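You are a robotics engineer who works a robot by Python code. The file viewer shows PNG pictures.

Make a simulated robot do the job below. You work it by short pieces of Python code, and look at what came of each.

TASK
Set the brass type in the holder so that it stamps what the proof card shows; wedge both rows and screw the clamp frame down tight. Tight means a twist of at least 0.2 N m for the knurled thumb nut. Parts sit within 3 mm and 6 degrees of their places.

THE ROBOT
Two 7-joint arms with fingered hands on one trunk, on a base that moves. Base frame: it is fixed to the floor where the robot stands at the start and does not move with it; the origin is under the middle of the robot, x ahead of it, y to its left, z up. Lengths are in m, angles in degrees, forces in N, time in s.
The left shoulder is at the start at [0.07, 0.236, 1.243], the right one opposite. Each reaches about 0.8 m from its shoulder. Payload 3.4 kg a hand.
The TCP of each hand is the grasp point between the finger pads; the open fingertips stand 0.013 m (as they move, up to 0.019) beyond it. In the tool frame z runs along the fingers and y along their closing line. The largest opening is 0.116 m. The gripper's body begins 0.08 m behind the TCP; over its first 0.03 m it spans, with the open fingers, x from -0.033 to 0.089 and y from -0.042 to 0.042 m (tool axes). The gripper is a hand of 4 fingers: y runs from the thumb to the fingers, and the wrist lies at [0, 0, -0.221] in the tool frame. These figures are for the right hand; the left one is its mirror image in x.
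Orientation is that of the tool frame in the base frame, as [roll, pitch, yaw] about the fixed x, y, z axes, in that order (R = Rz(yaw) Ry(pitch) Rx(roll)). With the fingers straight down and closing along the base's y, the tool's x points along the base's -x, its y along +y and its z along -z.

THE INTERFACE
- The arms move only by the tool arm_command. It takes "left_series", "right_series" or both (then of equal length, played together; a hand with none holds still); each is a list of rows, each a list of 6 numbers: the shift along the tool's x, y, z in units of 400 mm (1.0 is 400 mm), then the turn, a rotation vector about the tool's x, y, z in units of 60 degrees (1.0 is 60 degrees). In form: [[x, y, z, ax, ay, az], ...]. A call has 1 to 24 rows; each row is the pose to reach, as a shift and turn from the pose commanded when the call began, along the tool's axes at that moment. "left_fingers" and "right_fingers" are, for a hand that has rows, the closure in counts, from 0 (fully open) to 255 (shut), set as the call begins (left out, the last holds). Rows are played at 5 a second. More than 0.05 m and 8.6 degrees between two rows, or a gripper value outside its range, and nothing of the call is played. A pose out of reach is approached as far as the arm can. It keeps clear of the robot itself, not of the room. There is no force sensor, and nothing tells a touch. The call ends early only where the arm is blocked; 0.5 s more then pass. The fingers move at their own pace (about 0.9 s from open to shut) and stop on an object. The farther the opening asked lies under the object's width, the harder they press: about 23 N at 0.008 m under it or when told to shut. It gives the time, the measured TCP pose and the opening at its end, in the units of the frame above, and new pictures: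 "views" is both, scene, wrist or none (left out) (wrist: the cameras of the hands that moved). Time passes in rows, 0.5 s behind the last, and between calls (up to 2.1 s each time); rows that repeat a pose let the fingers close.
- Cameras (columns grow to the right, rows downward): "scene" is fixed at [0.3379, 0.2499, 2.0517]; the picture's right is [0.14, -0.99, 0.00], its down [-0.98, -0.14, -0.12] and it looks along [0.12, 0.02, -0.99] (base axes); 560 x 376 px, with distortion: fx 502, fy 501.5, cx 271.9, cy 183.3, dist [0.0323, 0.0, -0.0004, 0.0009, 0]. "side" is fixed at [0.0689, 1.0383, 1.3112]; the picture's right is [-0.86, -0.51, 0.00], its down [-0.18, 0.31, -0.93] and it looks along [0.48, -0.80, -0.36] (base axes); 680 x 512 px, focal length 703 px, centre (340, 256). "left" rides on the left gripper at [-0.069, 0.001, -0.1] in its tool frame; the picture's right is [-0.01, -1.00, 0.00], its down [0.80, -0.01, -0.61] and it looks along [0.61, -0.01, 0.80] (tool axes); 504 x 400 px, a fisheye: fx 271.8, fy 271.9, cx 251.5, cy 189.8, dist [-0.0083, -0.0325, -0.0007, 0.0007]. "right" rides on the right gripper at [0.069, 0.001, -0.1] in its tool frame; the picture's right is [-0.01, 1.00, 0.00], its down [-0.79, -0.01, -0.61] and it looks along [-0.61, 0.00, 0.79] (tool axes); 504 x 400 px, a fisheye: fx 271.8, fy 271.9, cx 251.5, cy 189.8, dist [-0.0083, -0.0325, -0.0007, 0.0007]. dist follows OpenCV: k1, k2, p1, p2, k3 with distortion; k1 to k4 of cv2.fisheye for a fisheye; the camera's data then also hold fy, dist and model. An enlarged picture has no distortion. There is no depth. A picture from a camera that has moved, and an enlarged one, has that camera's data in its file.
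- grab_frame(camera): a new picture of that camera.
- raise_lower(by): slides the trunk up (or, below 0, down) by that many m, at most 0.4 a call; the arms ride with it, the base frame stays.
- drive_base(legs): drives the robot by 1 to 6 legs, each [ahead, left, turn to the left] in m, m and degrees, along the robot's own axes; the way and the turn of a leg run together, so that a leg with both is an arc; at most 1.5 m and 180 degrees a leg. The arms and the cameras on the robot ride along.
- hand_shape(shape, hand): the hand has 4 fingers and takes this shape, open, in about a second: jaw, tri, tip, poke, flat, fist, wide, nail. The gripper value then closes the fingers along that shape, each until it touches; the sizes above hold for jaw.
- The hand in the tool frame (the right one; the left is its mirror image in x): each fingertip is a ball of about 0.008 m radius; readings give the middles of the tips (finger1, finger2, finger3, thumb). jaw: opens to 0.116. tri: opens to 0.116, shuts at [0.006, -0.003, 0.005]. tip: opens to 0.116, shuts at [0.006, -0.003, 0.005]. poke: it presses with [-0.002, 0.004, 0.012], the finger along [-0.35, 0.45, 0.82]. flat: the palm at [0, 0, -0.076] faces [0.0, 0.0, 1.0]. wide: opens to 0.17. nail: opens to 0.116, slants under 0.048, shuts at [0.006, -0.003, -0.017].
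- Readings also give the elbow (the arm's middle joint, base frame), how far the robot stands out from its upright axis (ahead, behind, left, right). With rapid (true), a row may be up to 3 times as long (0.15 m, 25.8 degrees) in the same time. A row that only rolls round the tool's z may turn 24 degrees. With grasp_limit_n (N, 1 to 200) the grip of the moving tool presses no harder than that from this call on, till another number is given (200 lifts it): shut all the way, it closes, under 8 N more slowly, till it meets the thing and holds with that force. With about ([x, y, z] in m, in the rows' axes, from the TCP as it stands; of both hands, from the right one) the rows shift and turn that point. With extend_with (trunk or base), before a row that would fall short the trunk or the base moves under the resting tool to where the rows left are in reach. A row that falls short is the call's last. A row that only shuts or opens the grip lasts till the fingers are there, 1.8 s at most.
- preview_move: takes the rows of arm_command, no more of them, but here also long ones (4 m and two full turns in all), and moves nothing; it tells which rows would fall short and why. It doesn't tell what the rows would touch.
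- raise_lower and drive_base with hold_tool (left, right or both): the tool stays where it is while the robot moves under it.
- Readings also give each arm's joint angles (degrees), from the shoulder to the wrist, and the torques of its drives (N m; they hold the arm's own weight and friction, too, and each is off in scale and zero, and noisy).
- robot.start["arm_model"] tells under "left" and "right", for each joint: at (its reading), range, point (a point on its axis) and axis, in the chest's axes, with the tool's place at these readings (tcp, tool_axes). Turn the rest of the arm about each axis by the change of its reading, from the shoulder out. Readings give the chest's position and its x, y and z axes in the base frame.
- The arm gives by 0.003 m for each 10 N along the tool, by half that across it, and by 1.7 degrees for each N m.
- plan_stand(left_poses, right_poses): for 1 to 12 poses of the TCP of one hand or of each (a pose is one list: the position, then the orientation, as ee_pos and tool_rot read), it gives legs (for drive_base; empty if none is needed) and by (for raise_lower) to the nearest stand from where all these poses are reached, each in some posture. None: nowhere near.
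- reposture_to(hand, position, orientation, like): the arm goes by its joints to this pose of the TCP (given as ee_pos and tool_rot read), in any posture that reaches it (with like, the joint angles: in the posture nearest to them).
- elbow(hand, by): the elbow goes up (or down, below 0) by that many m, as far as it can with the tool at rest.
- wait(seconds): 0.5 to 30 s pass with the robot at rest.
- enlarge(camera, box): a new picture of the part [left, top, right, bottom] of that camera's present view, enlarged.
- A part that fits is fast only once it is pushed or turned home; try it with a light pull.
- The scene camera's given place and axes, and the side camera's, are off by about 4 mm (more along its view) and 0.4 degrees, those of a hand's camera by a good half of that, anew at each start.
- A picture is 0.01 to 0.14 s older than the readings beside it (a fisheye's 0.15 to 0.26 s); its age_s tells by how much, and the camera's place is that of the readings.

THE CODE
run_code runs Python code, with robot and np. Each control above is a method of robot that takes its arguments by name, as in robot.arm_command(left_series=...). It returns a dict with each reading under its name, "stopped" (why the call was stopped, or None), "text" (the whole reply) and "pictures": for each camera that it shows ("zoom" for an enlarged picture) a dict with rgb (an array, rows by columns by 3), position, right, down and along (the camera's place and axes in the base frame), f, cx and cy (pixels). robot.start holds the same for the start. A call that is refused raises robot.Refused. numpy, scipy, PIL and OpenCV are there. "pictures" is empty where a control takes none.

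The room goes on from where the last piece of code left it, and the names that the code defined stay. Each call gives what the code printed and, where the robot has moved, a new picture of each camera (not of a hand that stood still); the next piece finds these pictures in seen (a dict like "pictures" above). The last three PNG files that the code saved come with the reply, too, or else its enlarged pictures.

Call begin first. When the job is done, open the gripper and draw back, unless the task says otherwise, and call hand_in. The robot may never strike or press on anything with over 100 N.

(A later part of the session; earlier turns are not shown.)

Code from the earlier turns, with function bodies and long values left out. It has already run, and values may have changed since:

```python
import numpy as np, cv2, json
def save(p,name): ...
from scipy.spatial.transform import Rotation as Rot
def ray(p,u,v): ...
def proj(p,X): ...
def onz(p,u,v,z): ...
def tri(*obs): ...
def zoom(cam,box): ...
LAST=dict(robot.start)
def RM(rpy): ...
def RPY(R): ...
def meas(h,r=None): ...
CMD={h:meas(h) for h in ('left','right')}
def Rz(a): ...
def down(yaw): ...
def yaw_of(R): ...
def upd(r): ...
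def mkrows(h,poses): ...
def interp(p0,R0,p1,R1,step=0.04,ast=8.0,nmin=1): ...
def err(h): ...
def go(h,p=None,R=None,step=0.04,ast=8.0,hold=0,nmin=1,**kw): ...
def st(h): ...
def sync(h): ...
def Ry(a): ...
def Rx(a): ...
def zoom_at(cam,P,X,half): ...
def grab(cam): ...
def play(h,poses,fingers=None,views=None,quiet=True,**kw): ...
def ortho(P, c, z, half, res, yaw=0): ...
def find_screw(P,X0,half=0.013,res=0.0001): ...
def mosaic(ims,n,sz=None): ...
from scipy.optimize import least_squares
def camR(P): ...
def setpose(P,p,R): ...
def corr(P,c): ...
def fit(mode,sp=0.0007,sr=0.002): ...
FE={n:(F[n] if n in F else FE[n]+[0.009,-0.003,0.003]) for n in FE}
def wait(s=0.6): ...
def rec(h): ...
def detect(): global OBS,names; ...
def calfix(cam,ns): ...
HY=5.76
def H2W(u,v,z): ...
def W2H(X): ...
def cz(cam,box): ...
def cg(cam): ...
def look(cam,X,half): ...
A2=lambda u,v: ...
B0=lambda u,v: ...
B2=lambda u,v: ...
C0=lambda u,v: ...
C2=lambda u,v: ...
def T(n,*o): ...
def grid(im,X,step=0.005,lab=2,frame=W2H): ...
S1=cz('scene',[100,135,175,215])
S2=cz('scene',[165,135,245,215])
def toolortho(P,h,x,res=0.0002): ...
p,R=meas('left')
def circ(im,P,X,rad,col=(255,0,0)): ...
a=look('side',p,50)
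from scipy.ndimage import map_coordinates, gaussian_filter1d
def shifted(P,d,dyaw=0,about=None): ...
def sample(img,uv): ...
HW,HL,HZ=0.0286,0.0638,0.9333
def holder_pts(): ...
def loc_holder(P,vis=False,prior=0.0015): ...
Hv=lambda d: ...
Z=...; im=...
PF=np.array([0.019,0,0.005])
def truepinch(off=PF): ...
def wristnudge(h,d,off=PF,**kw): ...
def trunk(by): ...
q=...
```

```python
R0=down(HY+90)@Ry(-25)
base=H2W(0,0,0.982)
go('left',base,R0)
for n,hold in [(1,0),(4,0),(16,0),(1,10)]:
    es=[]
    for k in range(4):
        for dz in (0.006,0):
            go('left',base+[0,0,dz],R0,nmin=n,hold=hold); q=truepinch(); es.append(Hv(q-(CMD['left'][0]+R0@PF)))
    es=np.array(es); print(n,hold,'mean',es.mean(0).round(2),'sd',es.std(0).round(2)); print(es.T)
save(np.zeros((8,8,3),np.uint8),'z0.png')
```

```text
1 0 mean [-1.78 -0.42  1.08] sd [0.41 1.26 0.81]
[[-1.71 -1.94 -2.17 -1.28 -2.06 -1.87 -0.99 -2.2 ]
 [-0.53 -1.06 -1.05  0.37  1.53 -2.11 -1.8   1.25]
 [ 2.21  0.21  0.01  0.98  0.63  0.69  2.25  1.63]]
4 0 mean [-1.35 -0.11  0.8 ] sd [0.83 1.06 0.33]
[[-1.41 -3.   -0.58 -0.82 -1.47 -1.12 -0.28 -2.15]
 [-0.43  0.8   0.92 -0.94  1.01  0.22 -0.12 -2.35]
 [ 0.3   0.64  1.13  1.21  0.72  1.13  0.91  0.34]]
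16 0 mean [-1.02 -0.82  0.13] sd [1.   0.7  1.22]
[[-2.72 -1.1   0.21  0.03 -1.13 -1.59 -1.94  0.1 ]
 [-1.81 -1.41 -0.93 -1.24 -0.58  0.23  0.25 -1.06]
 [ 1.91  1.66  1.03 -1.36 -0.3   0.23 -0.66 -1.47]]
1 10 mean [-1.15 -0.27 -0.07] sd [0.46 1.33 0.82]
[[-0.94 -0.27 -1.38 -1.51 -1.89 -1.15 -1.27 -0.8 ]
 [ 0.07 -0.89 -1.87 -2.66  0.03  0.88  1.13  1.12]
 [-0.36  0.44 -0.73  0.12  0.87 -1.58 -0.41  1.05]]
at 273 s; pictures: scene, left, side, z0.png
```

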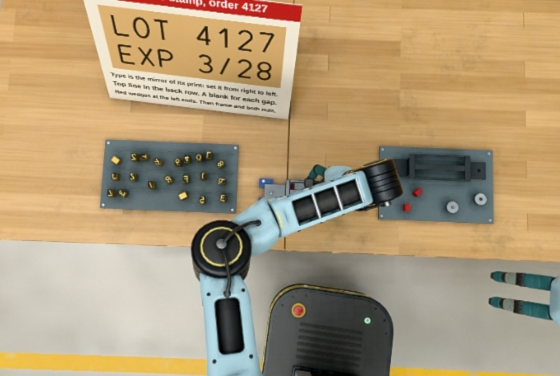

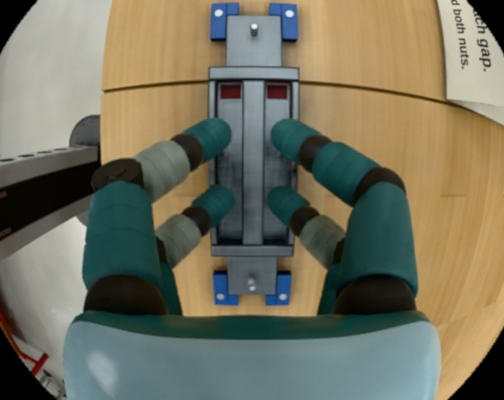

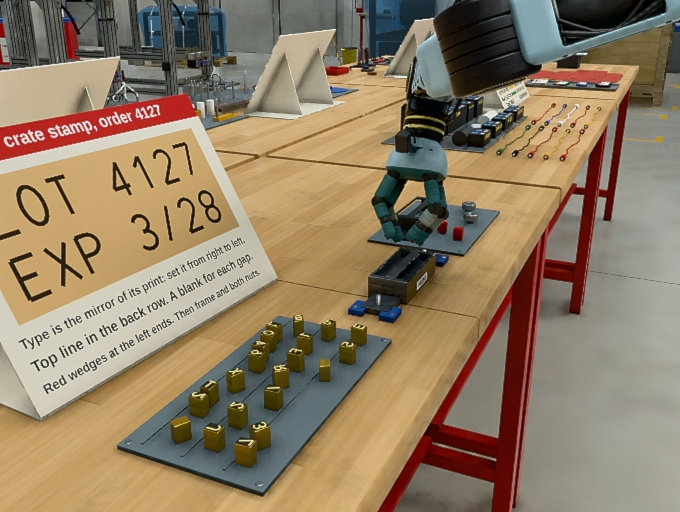

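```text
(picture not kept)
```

```python
BIAS={'left':Rz(HY)@np.array([-0.0013,-0.0004,0.0005])}
CMD['left']=(CMD['left'][0]+BIAS['left'],CMD['left'][1])   # my record of the aim now equals the mean true pose
SORT0={'b1':(59,450,60),'2a':(68,410,0),'T':(69.5,389,-90),'X':(59,355,-116),'9':(60,311,0),'4':(68,290,180),'O':(73,263,2),'L':(78,240,180),'8':(59,213,-55),
'J':(22,450,0),'2b':(22,410,180),'/':(6,367,3),'R':(19,328,40),'F':(22,290,0),'1':(31,251,2),'P':(21,208,81),
'7':(-16,456,182),'3':(-16,430,60),'b2':(-17,293,-60),'5':(-24,250,0),'E':(-17,203,176)}
ZT=0.9283; ZB=0.9265; ZTRAY=0.905
def rect_pts(a,b,n=24):
    t=np.linspace(-1,1,n)
    return np.r_[np.c_[a*t,np.full(n,b)],np.c_[a*t,np.full(n,-b)],np.c_[np.full(n,a),b*t],np.c_[np.full(n,-a),b*t]]
from scipy.optimize import minimize
def fit_top(P,c,ang,z,blank=False,rng=0.002):
    img=cv2.GaussianBlur(P['rgb'][...,0].astype(np.float32),(0,0),0.8)
    if blank: A=rect_pts(0.0075,0.0055); B=rect_pts(0.0085,0.0065)
    else: A=rect_pts(0.0077,0.0057); B=rect_pts(0.0069,0.0049)
    def sc(x):
        R=Rz(ang+x[2])[:2,:2]; o=[]
        for Q in (A,B):
            W=np.c_[Q@R.T+c[:2]+x[:2]/1000,np.full(len(Q),z)]
            o.append(sample(img,proj(P,W)[None])[0])
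        return -np.mean(np.clip(o[0]-o[1],-30,120))
    g=np.arange(-rng*1000,rng*1000+.01,0.5)
    x0=min((np.array([a,b,t]) for a in g for b in g for t in (-4,0,4)),key=sc)
    s=minimize(sc,x0,method='Nelder-Mead',options=dict(initial_simplex=x0+np.r_[np.zeros((1,3)),np.diag([.3,.3,2])],xatol=0.01,fatol=0.01))
    return np.r_[c[:2]+s.x[:2]/1000,z],ang+s.x[2],-s.fun
SORT={};vs=[];TPL={}
for n,(u,v,a) in SORT0.items():
    S=S1 if v>320 else S2; bl=n[0]=='b'
    c_,an,sc=fit_top(S,H2W(u/1000,v/1000,0),HY+a,ZB if bl else ZT,bl)
    SORT[n]=[c_,an]
    im,_=ortho(S,c_,c_[2],(0.012,0.012),0.0001,an)
    TPL[n]=im[35:205,55:185].copy()
    cv2.rectangle(im,(60,40),(180,200),(255,0,0),1); cv2.putText(im,f'{n} {an-HY:.0f}',(2,24),0,0.8,(255,255,0),2); vs.append(im)
    print(n,(W2H(c_)*1000).round(1),round(an-HY,1),round(sc))
save(mosaic(vs,7,(200,200)),'z0.png')
Z=cz('left',[130,90,380,290]); p,R=meas('left')
```

```text
b1 [ 58.9 451.3 926.5] 59.6 90
2a [ 68.  410.3 928.3] 0.1 23
T [ 69.8 391.5 928.3] -90.8 31
X [ 59.6 355.6 928.3] -115.2 31
9 [ 60.3 310.8 928.3] -1.1 25
4 [ 68.1 290.  928.3] 180.7 28
O [ 72.9 263.  928.3] 3.3 19
L [ 75.8 238.  928.3] 181.3 29
8 [ 58.  215.3 928.3] -55.9 22
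J [ 22.  450.2 928.3] 0.4 31
2b [ 22.2 410.2 928.3] 180.7 23
/ [  6.3 367.6 928.3] 2.4 36
R [ 19.8 329.1 928.3] 44.3 21
F [ 22.2 292.5 928.3] -0.5 29
1 [ 30.9 250.7 928.3] 4.5 32
P [ 20.9 208.3 928.3] 81.1 19
7 [-16.4 456.8 928.3] 182.3 34
3 [-15.  430.  928.3] 59.2 22
b2 [-16.3 293.8 926.5] -62.1 95
5 [-23.8 250.1 928.3] -0.5 24
E [-15.5 200.7 928.3] 171.8 28
at 273 s; pictures: z0.png
```

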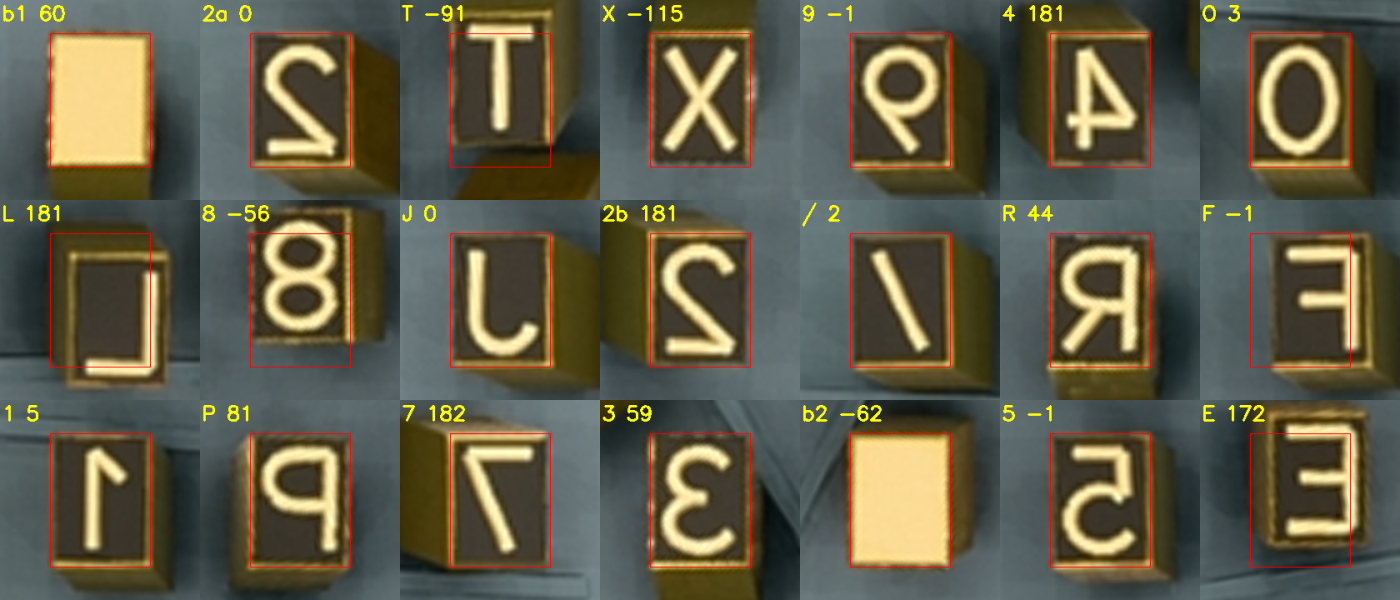

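```python
def fit_top(P,c,ang,z,blank=False,rng=0.001,arng=4):
    img=cv2.GaussianBlur(P['rgb'].astype(np.float32),(0,0),0.6)
    if blank: A=rect_pts(0.0075,0.0055); B=rect_pts(0.0085,0.0065)
    else: A=rect_pts(0.0078,0.0058); B=rect_pts(0.0070,0.0050)
    def sc(x):
        R=Rz(ang+x[2])[:2,:2]; o=[]
        for Q in (A,B):
            W=np.c_[Q@R.T+c[:2]+x[:2]/1000,np.full(len(Q),z)]
            o.append(sample(img,proj(P,W)[None])[0])
        if blank: return -np.mean(np.clip(o[0][:,0]-o[1][:,0],-30,120))
        return -(np.mean(np.minimum(o[0][:,0],135))-2*np.mean(o[1][:,0])-0.5*np.mean(o[1][:,2]))
    g=np.arange(-rng*1000,rng*1000+.01,0.33)
    x0=min((np.array([a,b,t]) for a in g for b in g for t in np.arange(-arng,arng+.1,2)),key=sc)
    s=minimize(sc,x0,method='Nelder-Mead',options=dict(initial_simplex=x0+np.r_[np.zeros((1,3)),np.diag([.2,.2,1])],xatol=0.01,fatol=0.01))
    return np.r_[c[:2]+s.x[:2]/1000,z],ang+s.x[2],-s.fun
SORT={};vs=[];TPL={}
for n,(u,v,a) in SORT0.items():
    S=S1 if v>320 else S2; bl=n[0]=='b'
    c_,an,sc=fit_top(S,H2W(u/1000,v/1000,0),HY+a,ZB if bl else ZT,bl)
    SORT[n]=[c_,an]
    im,_=ortho(S,c_,c_[2],(0.012,0.012),0.0001,an)
    TPL[n]=im[35:205,55:185].copy()
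    cv2.rectangle(im,(60,40),(180,200),(255,0,0),1); cv2.putText(im,f'{n} {an-HY:.0f}',(2,24),0,0.8,(255,255,0),2); vs.append(im)
save(mosaic(vs,7,(200,200)),'z0.png')
TILT=-25
def pose_for(pinch,yaw,tilt=TILT,off=PF):
    R=down(yaw)@Ry(tilt); return np.array(pinch)-R@off,R
def pinch_of(pR,off=PF): return pR[0]+pR[1]@off
def wrap(a): return (a+180)%360-180
c_,an=SORT['L']; yaw=an-90
r=go('left',*pose_for(H2W(0,0.05,1.0),HY+90)); 
r=go('left',*pose_for(c_+[0,0,0.06],yaw),fingers=203)
r=go('left',*pose_for(c_+[0,0,0.02],yaw)); wait(); st('left')
Z=cz('left',[140,50,360,270]); save(cv2.resize(Z['rgb'],None,fx=1.5,fy=1.5),'z1.png')
a=look('left',SORT['8'][0],25); im,_=ortho(a,SORT['8'][0],0.929,0.012,0.00005,SORT['8'][1]); save(im,'z2.png')
```

```text
left t 277.4 pos [0.5277 0.4309 0.9627] yaw 95.6 err [ 1.4 -1.1  1.8] [ 0.3  0.1 -0.1] gap 0.0235 J [69.1, 47.7, -91.2, 68.8, -119.6, 82.5, 33.7]
at 277 s; pictures: scene, left, side, z0.png, z1.png, z2.png
```

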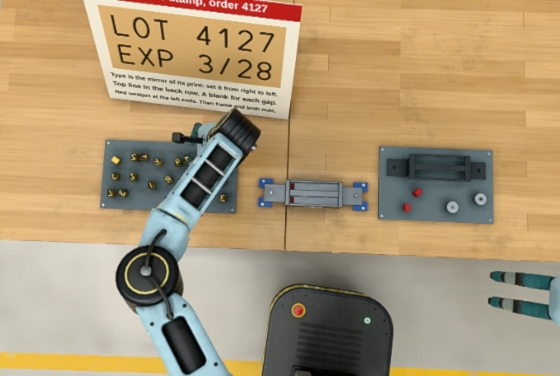

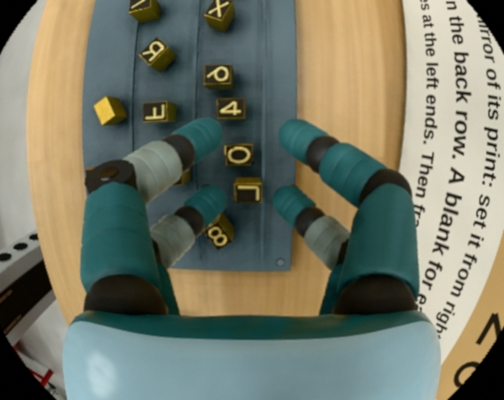

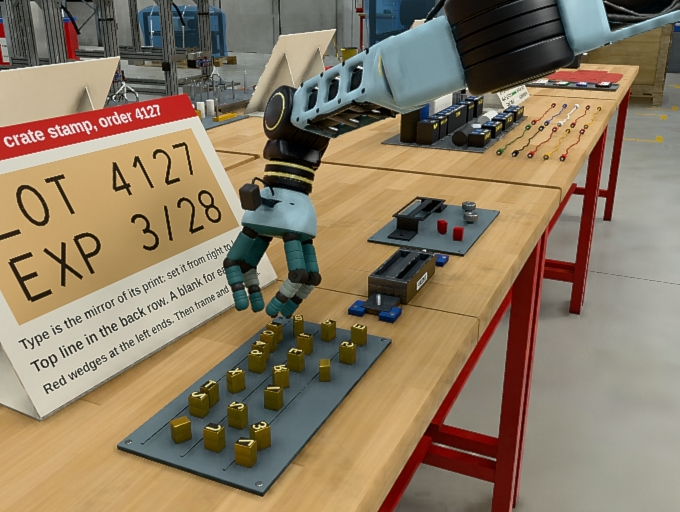

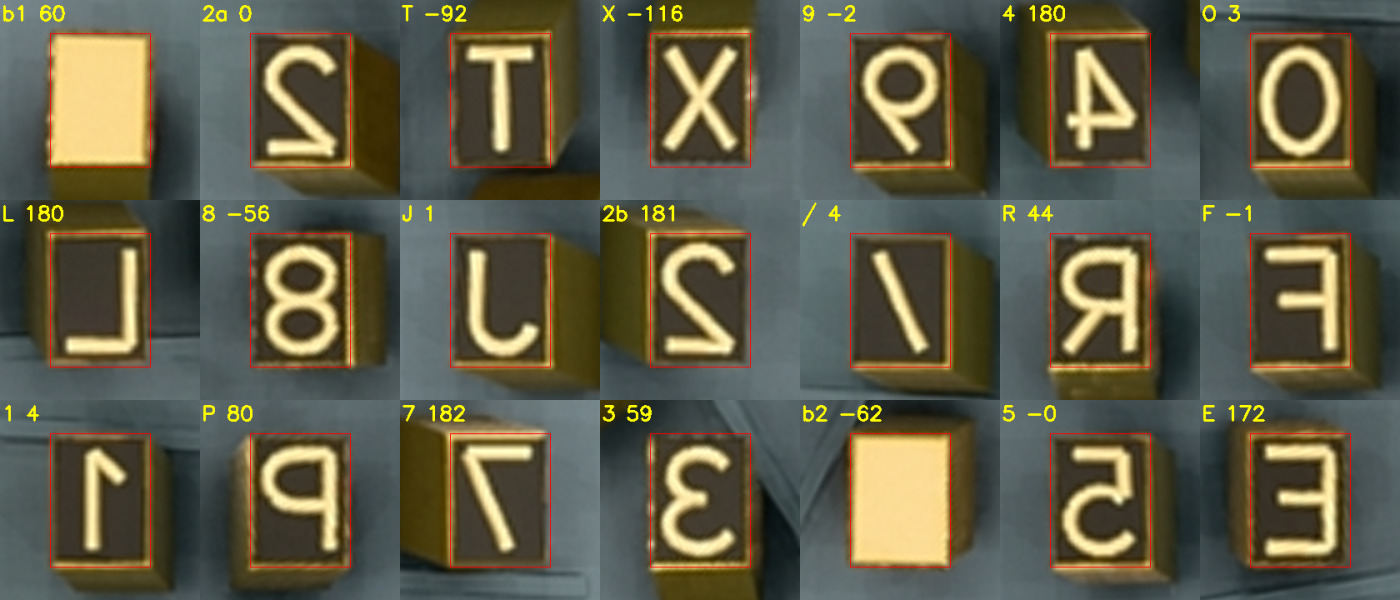

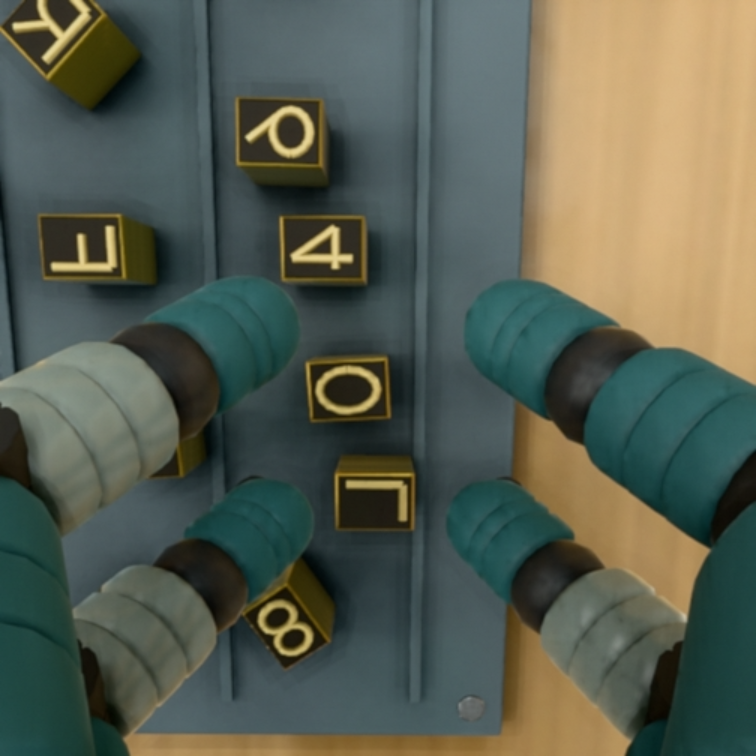

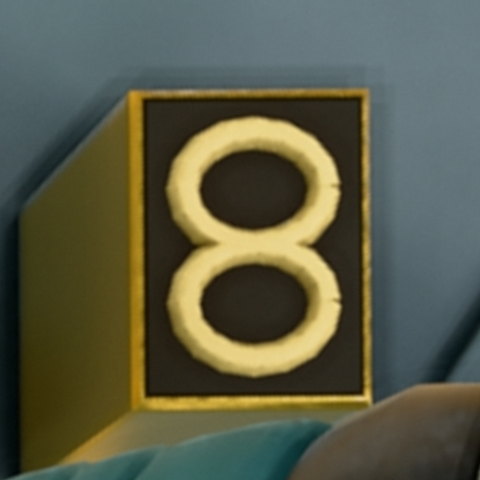

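```python
ONTRAY=set(SORT)
def match(P,n,c,ang,rng=0.004):
    im,X=ortho(P,c,c[2],(0.0085+rng,0.0065+rng),0.0001,ang)
    t=TPL[n]; ch=lambda a:cv2.GaussianBlur(a[...,0].astype(np.float32),(0,0),1.5)
    k=10 if n[0]!='b' else 0
    tt=ch(t)[k:t.shape[0]-k,k:t.shape[1]-k]
    s=cv2.matchTemplate(ch(im),tt,cv2.TM_CCOEFF_NORMED); i,j=np.unravel_index(s.argmax(),s.shape)
    di=(i+tt.shape[0]/2-im.shape[0]/2)*0.0001; dj=(j+tt.shape[1]/2-im.shape[1]/2)*0.0001
    return np.array(c)+Rz(ang)@[-di,-dj,0],float(s.max())
def loc_tray(P,skip=()):
    ob=[]
    for n in ONTRAY:
        if n[0]=='b' or n in skip: continue
        c,ang=SORT[n]; c=np.r_[c[:2],0.9288]; uv=proj(P,c)[0]
        if not(25<uv[0]<P['rgb'].shape[1]-25 and 25<uv[1]<P['rgb'].shape[0]-25): continue
        X,s=match(P,n,c,ang)
        if s>0.85: ob.append((n,c,X-P['position']))
    def res(x):
        o=P['position']+x
        return np.r_[np.concatenate([(o+d*(c[2]-o[2])/d[2]-c)[:2]/0.00025 for n,c,d in ob]) if ob else [],x/0.001]
    s=least_squares(res,np.zeros(3),loss='soft_l1',x_scale=0.001)
    return s.x,dict(n=len(ob),res=float(np.abs(s.fun[:-3]).max()*0.25) if ob else -1)
def tray_fix(skip=()):
    wait(0.5); Z=cz('left',[110,20,390,300]); dd,info=loc_tray(Z,skip); p,R=meas('left')
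    return p+dd,R,shifted(Z,dd),info
def box_edges(c,R,h=0.0233,a=0.008,b=0.006):
    # c: centre of the top face; R: x = glyph up, z = up
    v=np.array([[sx*a,sy*b,sz] for sz in (0,-h) for sx,sy in ((1,1),(1,-1),(-1,-1),(-1,1))])@R.T+c
    return [(v[i],v[(i+1)%4]) for i in range(4)],[(v[4+i],v[4+(i+1)%4]) for i in range(4)]+[(v[i],v[i+4]) for i in range(4)]
def draw(im,P,segs,col):
    s=im.shape[1]/P['rgb'].shape[1]
    for A,B in segs:
        uv=((proj(P,[A,B])+0.5)*s-0.5)*16
        cv2.line(im,tuple(int(x) for x in uv[0]),tuple(int(x) for x in uv[1]),col,1,cv2.LINE_AA,4)
p,R,Z,info=tray_fix(); print(info,Hv(p+R@PF-SORT['L'][0]))
DEPTH=0.004
def settle(target,R,fix,tol=(0.001,0.001,0.0008),off=PF,tries=8,axes=None,gain=0.35):
    # bring the pinch point to target, by repeated small moves; tol in the axes given
    A=np.eye(3) if axes is None else axes; aim=np.array(target)-R@off
    for k in range(tries):
        r=go('left',aim,R,step=0.01)
        p,Rm,Z,info=fix(); e=p+Rm@off-target; ea=A.T@e
        print('   try',k,(ea*1000).round(1),info)
        if r['bad'] or np.all(np.abs(ea)<=tol): break
        aim=aim-gain*e; 
        if np.linalg.norm(gain*e)<0.0009: go('left',aim+[0,0,0.002],R)
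    return p,Rm,Z,ea
c_,an=SORT['L']; yaw=an-90; R=down(yaw)@Ry(TILT)
p,Rm,Z,ea=settle(c_-[0,0,DEPTH],R,tray_fix,axes=Rz(an))
im=cv2.resize(Z['rgb'],None,fx=1.6,fy=1.6,interpolation=cv2.INTER_CUBIC); draw(im,Z,box_edges(c_,Rz(an))[0],(255,0,0)); save(im,'z0.png')
save(look('side',c_,35),'z1.png')
```

```text
{'n': 7, 'res': 0.13359052344619204} [ 1.85 -3.05 21.04]
   try 0 [-1.  -0.2  0.8] {'n': 7, 'res': 0.08996536438177216}
   try 1 [-0.2  0.6 -1.6] {'n': 7, 'res': 0.10856716973617342}
   try 2 [0.2 2.5 0.5] {'n': 7, 'res': 0.07457909691632736}
   try 3 [ 0.4  0.4 -0.5] {'n': 7, 'res': 0.0752561032496546}
at 284 s; pictures: scene, left, side, z0.png, z1.png
```

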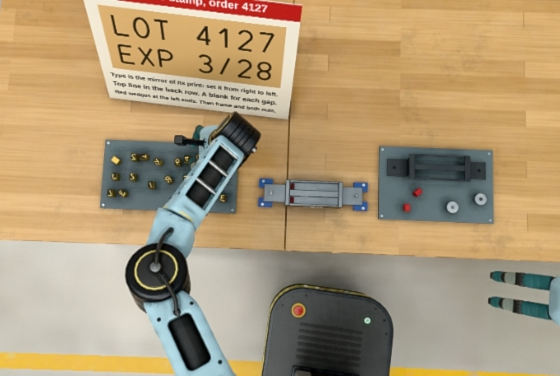

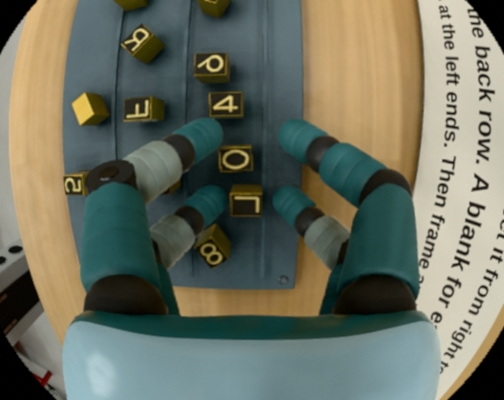

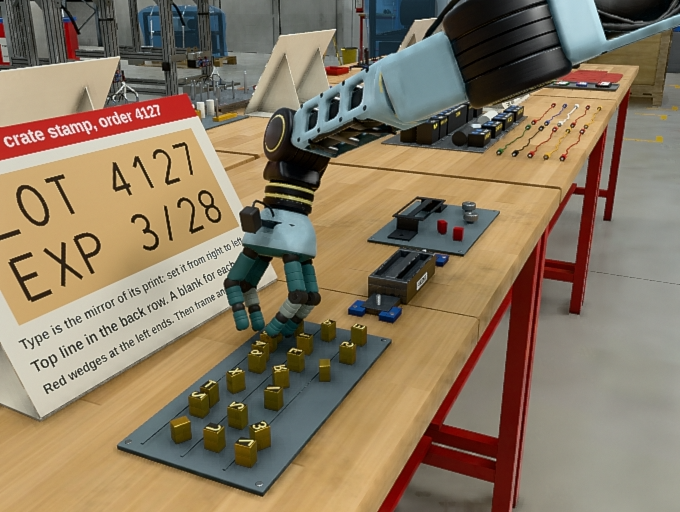

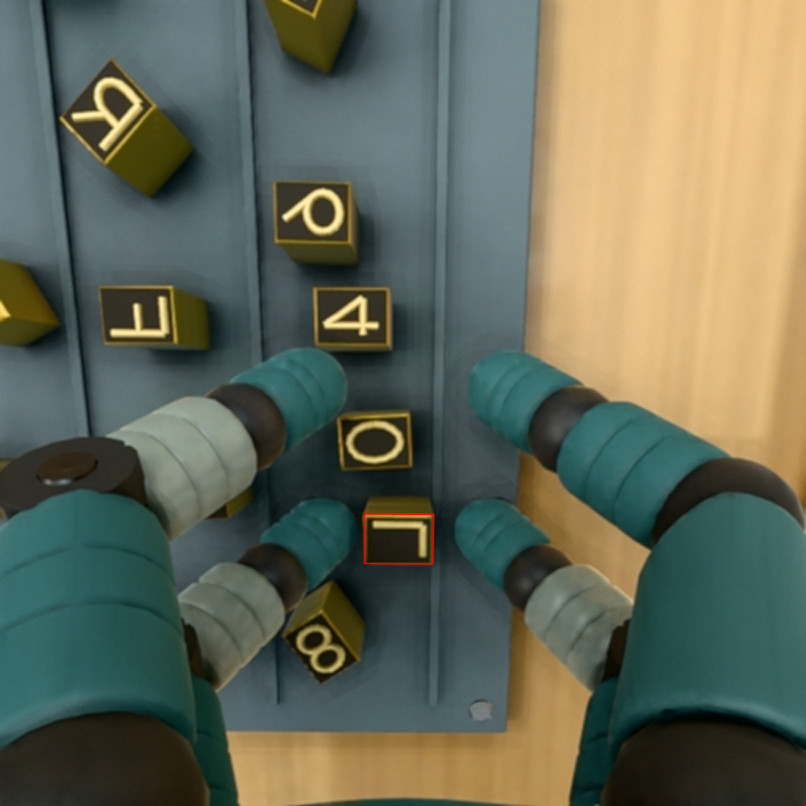

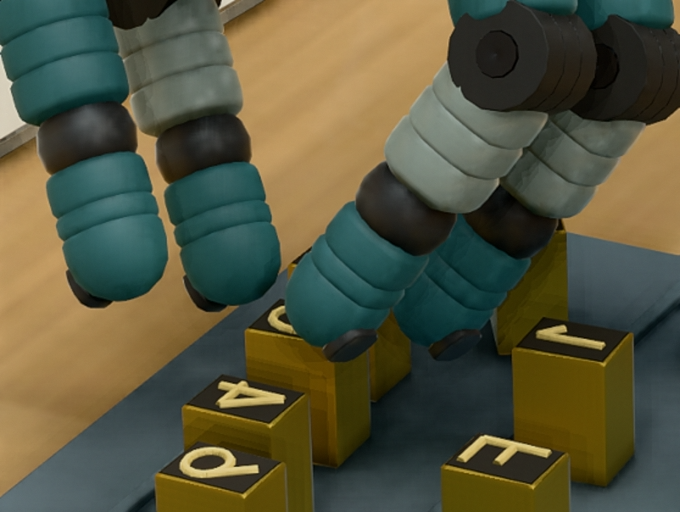

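```python
pre=(p.copy(),Rm.copy())
r=go('left',fingers=255,grasp_limit_n=8); print(LAST['left_finger_gap'],LAST['left_fingertips'])
p,Rm,Z,info=tray_fix(('L',)); print(LAST['left_finger_gap'],LAST['left_fingertips'],Hv(p-pre[0]))
a=cz('left',[205,160,295,250]); 
r=go('left',CMD['left'][0]+[0,0,0.025],step=0.008); wait()
print(LAST['left_finger_gap'],LAST['left_fingertips'])
b=cz('left',[205,160,295,250]); save(np.hstack([a['rgb'],b['rgb']]),'z0.png')
save(look('side',c_+[0,0,0.02],35),'z1.png')
```

```text
0.0039 [[-0.0192, 0.0062, 0.0037], [0.0188, 0.0156, 0.0036], [0.0193, -0.0126, 0.0036], [-0.0191, -0.0059, 0.0043]]
0.0039 [[-0.0192, 0.0062, 0.0037], [0.0188, 0.0156, 0.0036], [0.0193, -0.0126, 0.0036], [-0.0191, -0.0059, 0.0043]] [ 0.03 -0.02 -0.04]
0.0039 [[-0.0192, 0.0062, 0.0037], [0.0188, 0.0156, 0.0036], [0.0193, -0.0126, 0.0036], [-0.0191, -0.0059, 0.0043]]
at 287 s; pictures: scene, left, side, z0.png, z1.png
```

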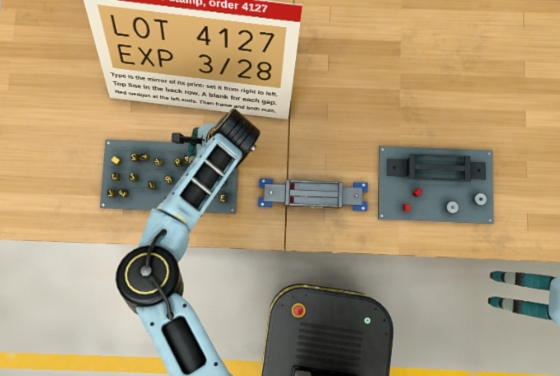

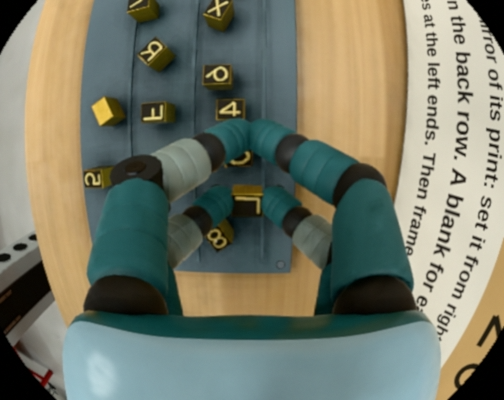

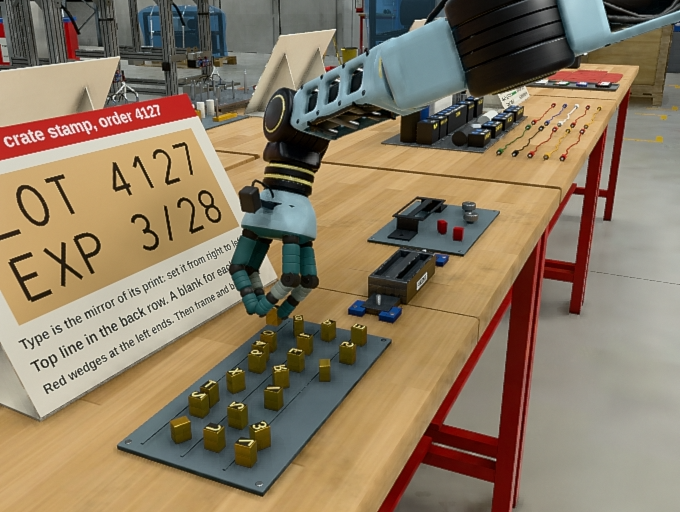

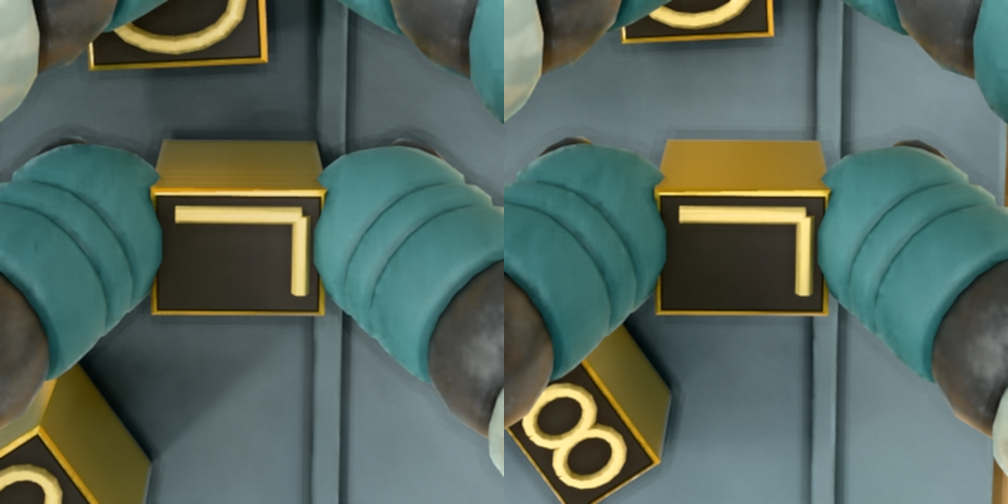

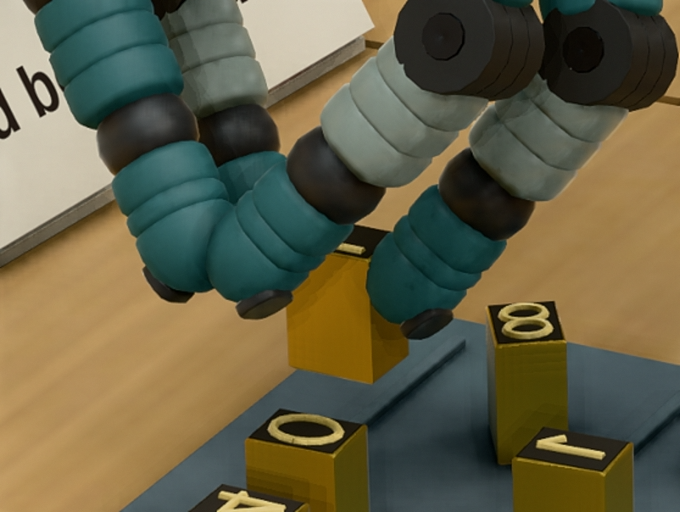

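```python
STATE={'yaw':an-90,'tilt':TILT}
def fly(pinch,yaw,tilt=None,h='left',off=None,step=0.035,ast=7.5,**kw):
    off=PF if off is None else off
    tilt=STATE['tilt'] if tilt is None else tilt
    p0=pinch_of(CMD[h],off); y0=STATE['yaw']; t0=STATE['tilt']; p1=np.array(pinch,float)
    n=int(max(1,np.ceil(np.linalg.norm(p1-p0)/step),np.ceil(np.hypot(yaw-y0,tilt-t0)/ast)))
    ps=[pose_for(p0+(p1-p0)*i/n,y0+(yaw-y0)*i/n,t0+(tilt-t0)*i/n,off) for i in range(1,n+1)]
    r=play(h,ps,**kw)
    if r['bad']: raise RuntimeError('move fell short')
    STATE.update(yaw=yaw,tilt=tilt); return r
# pose of the held sort in the tool frame
c2,an2,sc=fit_top(shifted(a,p-meas('left')[0]+[0,0,0.025]*np.array([0,0,0])) if False else Z,c_,an,ZT,rng=0.001)
print(Hv(c2-c_),an2-an)
HELD=dict(n='L',c=Rm.T@(c2-p),R=Rm.T@Rz(an2)); ONTRAY.discard('L'); print(HELD)
fly(np.r_[c_[:2],1.0],STATE['yaw'])
fly(H2W(0.0156,-0.02,1.0),HY-90)
fly(H2W(0.0156,-0.02,0.975),HY-90); wait(); st('left')
def holder_fix():
    wait(0.5); Z=cz('left',[120,30,380,290]); dd,info=loc_holder(Z); p,R=meas('left')
    return p+dd,R,shifted(Z,dd),{k:round(float(v),2) for k,v in info.items()}
p,Rm,Z,info=holder_fix(); print(info,Hv(p-meas('left')[0]))
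dd=p-meas('left')[0]
b=shifted(cz('left',[205,160,295,250]),dd)
im=b['rgb'].copy(); e1,e2=box_edges(p+Rm@HELD['c'],Rm@HELD['R']); draw(im,b,e1,(255,0,0)); draw(im,b,e2,(0,255,0)); save(im,'z0.png')
o1,X=ortho(Z,H2W(0,0,0),0.922,(0.034,0.07),0.0001,HY); o2,X=ortho(Z,H2W(0,0,0),0.934,(0.034,0.07),0.0001,HY)
save(np.vstack([grid(o1,X,0.002,2),grid(o2,X,0.002,2)]),'z1.png')
```

```text
[ 0.36 -0.75  0.  ] -1.1282435678834588
{'n': 'L', 'c': array([ 0.0174, -0.0007,  0.0008]), 'R': array([[-0.0158,  0.9039, -0.4274],
       [ 0.9998,  0.0182,  0.0016],
       [ 0.0092, -0.4273, -0.9041]])}
left t 296.4 pos [0.4921 0.1358 0.9875] yaw -84.6 err [-0.8 -0.6 -0.1] [ 0.1  0.2 -0.3] gap 0.0039 J [74.0, 47.8, -97.0, 92.6, -83.7, 53.0, -136.0]
{'n': 92.0, 'nend': 36.0, 'dyaw': 0.0, 'rms': 0.11} [0.49 1.   1.23]
at 297 s; pictures: scene, left, side, z0.png, z1.png
```

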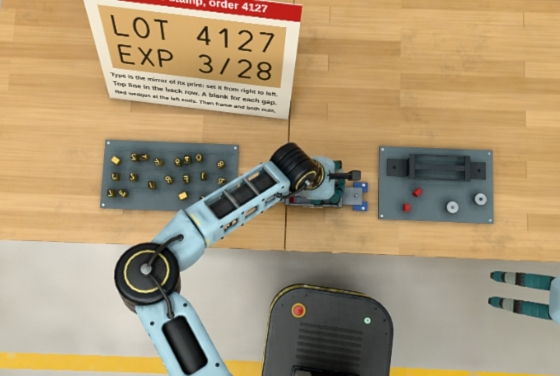

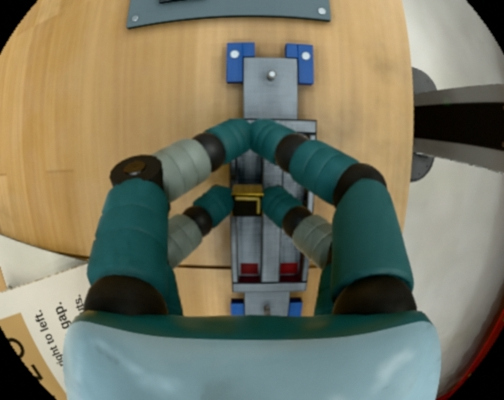

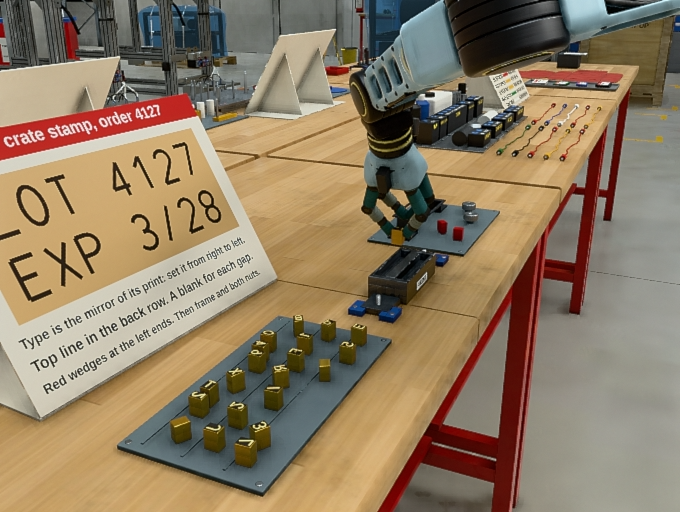

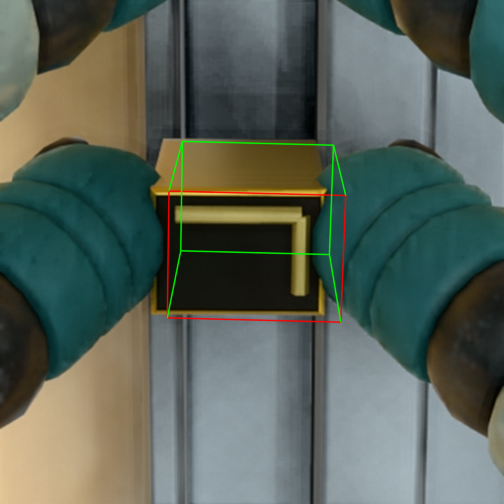

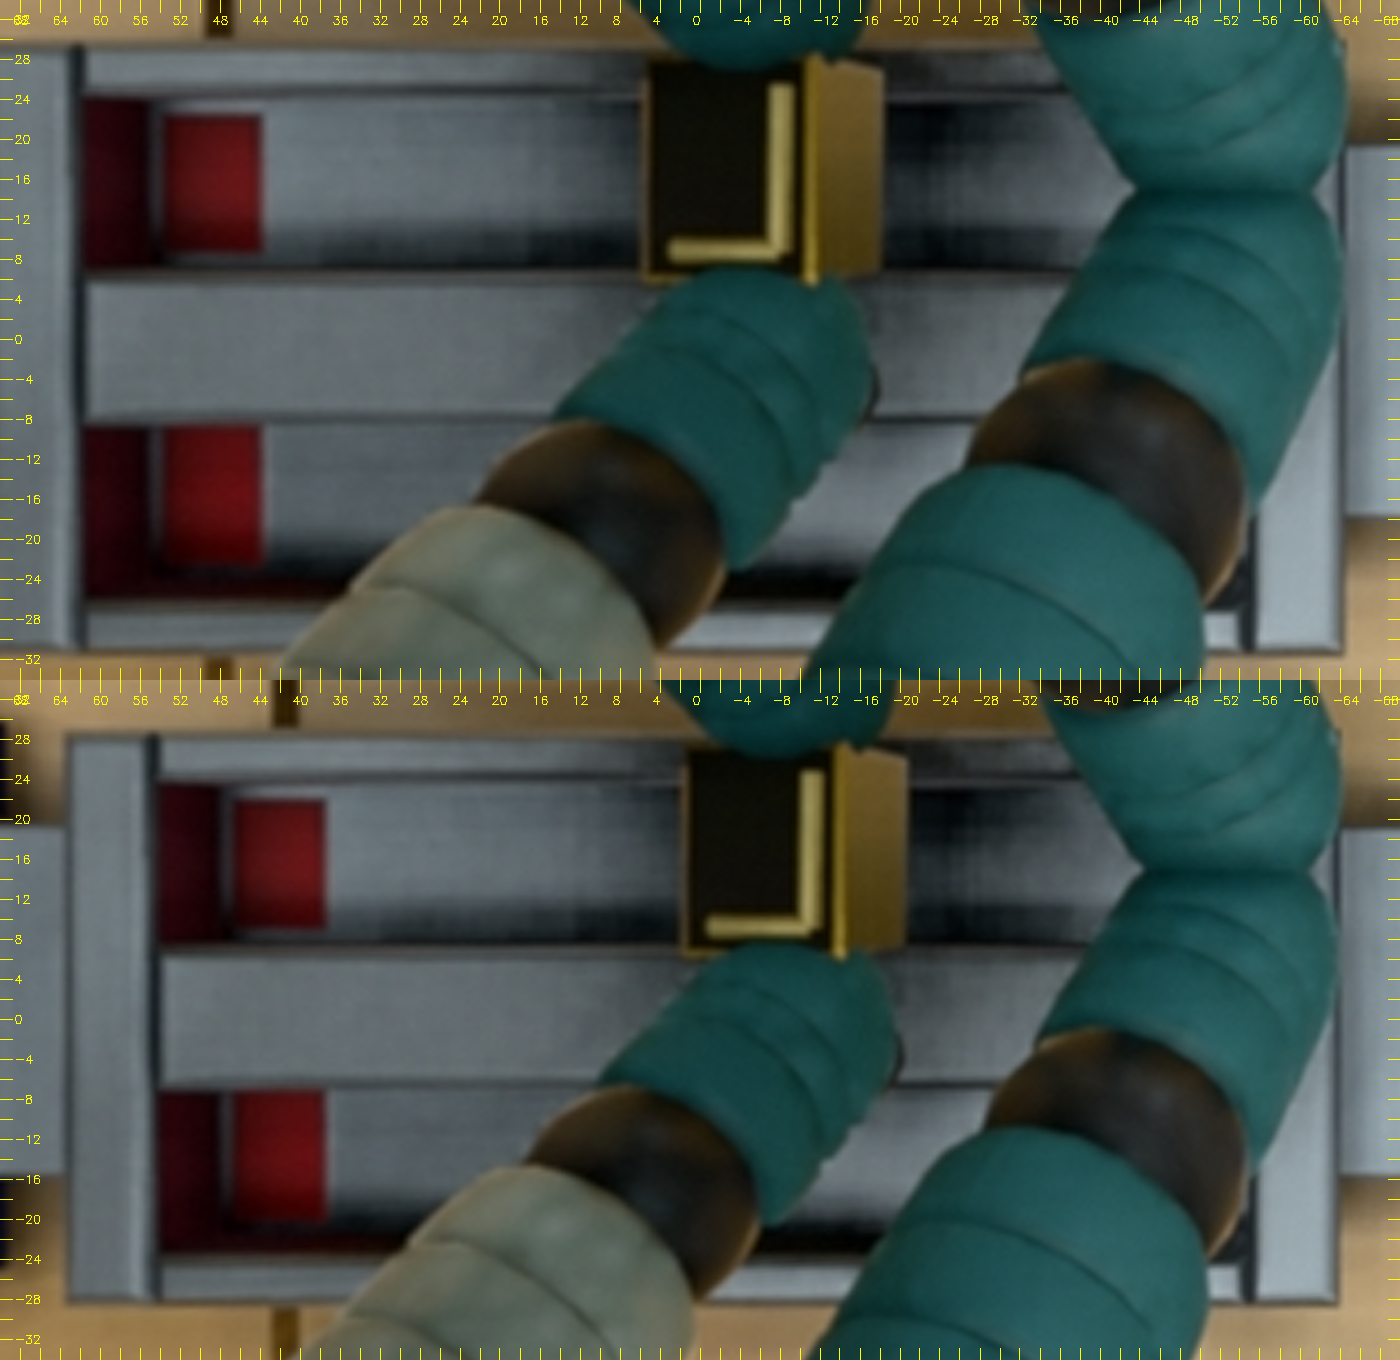

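```python
def fit_sort(P,c,R,blank=False,sig=(0.002,0.002,0.0003,0.003,0.003,0.05),h=None,rngs=(0.0012,0.0006),foot=True,A=0.008,B=0.006):
    # c top centre, R axes (x glyph up, z up); sig: priors on shift (sort axes) and turn
    h=h or (0.0215 if blank else 0.0233)
    img=cv2.GaussianBlur(P['rgb'].astype(np.float32),(0,0),0.8); o=np.array(P['position']); Rc=camR(P)
    s_=np.sign((o-c)@R[:,1]); E=[]
    def add(a,b,n,kind,N=14):
        a=np.array(a);b=np.array(b); d=(b-a)/np.linalg.norm(b-a)
        for t in np.linspace(0.06,0.94,N): E.append((a+(b-a)*t,d,np.array(n,float),kind))
    if not blank:
        a,b=A-0.00052,B-0.00052
        for s in (1,-1): add((-a,s*b,0),(a,s*b,0),(0,s,0),0); add((s*a,-b,0),(s*a,b,0),(s,0,0),0,20)
    else:
        add((-A,-s_*B,0),(A,-s_*B,0),(0,-s_,0),1)
        for s in (1,-1): add((s*A,-B,0),(s*A,B,0),(s,0,0),1,20)
    if foot:
        add((-A,s_*B,-h),(A,s_*B,-h),(0,s_,0),1)
        for s in (1,-1): add((s*A,s_*B,-h),(s*A,s_*B,-h*0.35),(s,0,0),1,8)
    pl=np.array([e[0] for e in E]); dl=np.array([e[1] for e in E]); nl=np.array([e[2] for e in E]); kd=np.array([e[3] for e in E])
    x=np.zeros(6); sig=np.array(sig)
    def pose(x): return c+R@x[:3],R@Rot.from_rotvec(x[3:]).as_matrix()
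    for rng in rngs:
        c1,R1=pose(x); t=np.arange(-rng-0.0004,rng+0.00041,0.00004)
        X=(pl[:,None]+nl[:,None]*t[None,:,None])@R1.T+c1
        uv=proj(P,X.reshape(-1,3)).reshape(len(pl),len(t),2); col=sample(img,uv)
        yel=(col[...,0]-col[...,2])/(col[...,0]+col[...,2]+20)
        f=np.where(kd[:,None]==0,np.log(col[...,0]+25),-yel*2)
        g=gaussian_filter1d(f,2.0,axis=1,order=1); g[:,:10]=0; g[:,-10:]=0
        I=np.arange(len(pl))
        # inlay: take the outermost strong dark-to-brass step
        j=g.argmax(1)
        for i in I[kd==0]:
            pk=[k for k in range(1,len(t)-1) if g[i,k]>=g[i,k-1] and g[i,k]>g[i,k+1] and g[i,k]>0.5*g[i].max()]
            if pk: j[i]=pk[-1]
        yi=yel[I,np.clip(j-7,0,len(t)-1)]; yo=yel[I,np.clip(j+6,0,len(t)-1)]
        co=col[I,np.clip(j+6,0,len(t)-1)]
        good=(g[I,j]>0.03)&np.where(kd==0,yo>0.2,(yi>0.2)&(yo<0.15)&(co[:,1]-co[:,0]<0.35*co[:,1]))
        U=uv[I,j][good]; d=np.c_[(U[:,0]-P['cx'])/P['f'],(U[:,1]-P['cy'])/P['f'],np.ones(len(U))]@Rc.T; d/=np.linalg.norm(d,axis=1)[:,None]
        def res(x):
            c1,R1=pose(x); Q=pl[good]@R1.T+c1; D=dl[good]@R1.T; N=np.cross(d,D); N/=np.linalg.norm(N,axis=1)[:,None]
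            return np.r_[((Q-o)*N).sum(1)/0.00012,x/sig]
        s=least_squares(res,x,loss='soft_l1',x_scale=sig); x=s.x
    c1,R1=pose(x)
    return c1,R1,dict(n=int((np.abs(s.fun[:-6])<2).sum()),of=len(pl),dx=(x[:3]*1000).round(2),dr=np.degrees(x[3:]).round(1)),U
def show_sort(P,c,R,blank=False,U=None):
    im=P['rgb'].copy(); e1,e2=box_edges(c,R,0.0215 if blank else 0.0233); draw(im,P,e1,(255,0,0)); draw(im,P,e2,(0,255,0))
    if U is not None:
        for u,v in U: cv2.circle(im,(int(round(u)),int(round(v))),1,(0,255,255),-1)
    return im
c0=p+Rm@HELD['c']; R0=Rm@HELD['R']; c1,sc=match(b,'L',c0,HY,rng=0.003); print(sc,Hv(c1-c0))
c2,R2,info,U=fit_sort(b,c1,R0); print(info)
c3,R3,info,U=fit_sort(b,c2,R2,sig=(0.002,0.002,0.003,0.05,0.05,0.05)); print(info)
save(np.hstack([show_sort(b,c2,R2,U=U),show_sort(b,c3,R3)]),'z0.png')
print(Rm.T@(c2-p),RPY(Rz(-HY)@R2),RPY(Rz(-HY)@R3))
```

```text
0.9199343919754028 [ 1.5 -0.3  0. ]
{'n': 63, 'of': 98, 'dx': array([ 0.16,  0.08, -0.31]), 'dr': array([-0.2, -0.3,  1.1])}
{'n': 64, 'of': 98, 'dx': array([-0.02,  0.13, -0.46]), 'dr': array([-0.1, -0.3, -0.1])}
[0.0173 0.0009 0.0011] [ 0.1476 -0.0219 -0.2981] [ 0.0519 -0.2898 -0.3746]
at 297 s; pictures: z0.png
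```

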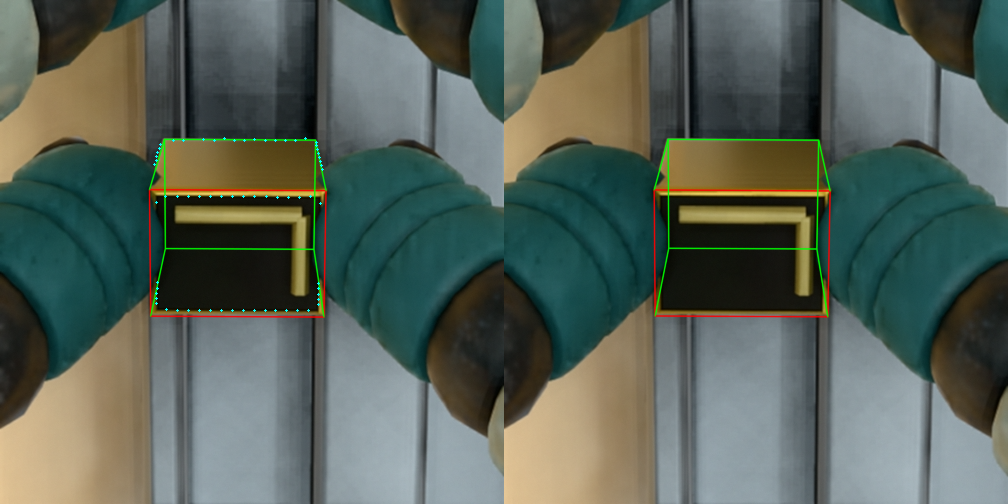

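```python
HELD.update(c=Rm.T@(c2-p),R=Rm.T@R2)
def hh(): return 0.0215 if HELD['n'][0]=='b' else 0.0233
def foot_off(): return HELD['c']-HELD['R'][:,2]*hh()
def held_fix(loose=True):
    p,Rm,Z,info=holder_fix(); dd=p-meas('left')[0]
    b=shifted(cz('left',[205,160,295,250]),dd); bl=HELD['n'][0]=='b'
    c0=p+Rm@HELD['c']; R0=Rm@HELD['R']
    c1,R1,inf,U=fit_sort(b,c0,R0,bl,sig=(0.002,0.002,0.002,0.03,0.03,0.05),rngs=(0.002,0.001,0.0006))
    ft=c1-R1[:,2]*hh()
    print('   foot',(W2H(ft)*1000).round(1),'top',(W2H(c1)*1000).round(1),'rpy',RPY(Rz(-HY)@R1).round(1),'in hand',inf,'lag',Hv(p-CMD['left'][0]),info['n'],info['nend'])
    return p,Rm,b,c1,R1,inf
UB,UF=0.0155,-0.0155
Rp=down(HY-90)@Ry(TILT)
fly(H2W(UB,-0.045,0.966),HY-90)
p,Rm,Z,ea=settle(H2W(UB,-0.0455,0.9365),Rp,holder_fix,tol=(0.0005,0.0015,0.001),off=foot_off(),axes=Rz(HY))
p,Rm,b,c1,R1,inf=held_fix(); i1=show_sort(b,c1,R1)
go('left',CMD['left'][0]-[0,0,0.005])
p,Rm,b,c1,R1,inf=held_fix(); i2=show_sort(b,c1,R1)
save(np.hstack([i1,i2]),'z0.png'); save(look('side',c1,30),'z1.png')
```

```text
try 0 [-0.3 -0.6  3.6] {'n': 56.0, 'nend': 0.0, 'dyaw': -0.05, 'rms': 0.08}
   try 1 [ 0.2 -0.9  0.5] {'n': 54.0, 'nend': 0.0, 'dyaw': 0.02, 'rms': 0.09}
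   foot [ 15.4 -46.4 937.6] top [ 15.4 -46.4 960.9] rpy [ 0.  -0.  -0.5] in hand {'n': 3, 'of': 98, 'dx': array([-0.2 ,  0.  ,  0.37]), 'dr': array([-0., -0., -0.])} lag [-0.03 -1.07  2.  ] 48.0 0.0
   foot [ 14.4 -44.2 931.2] top [ 15.5 -44.3 954.5] rpy [0.2 2.7 0.1] in hand {'n': 49, 'of': 98, 'dx': array([ 0.5 ,  2.33, -1.56]), 'dr': array([0.2, 2.7, 0.6])} lag [-0.71 -1.28  2.55] 51.0 0.0
at 301 s; pictures: scene, left, side, z0.png, z1.png
```

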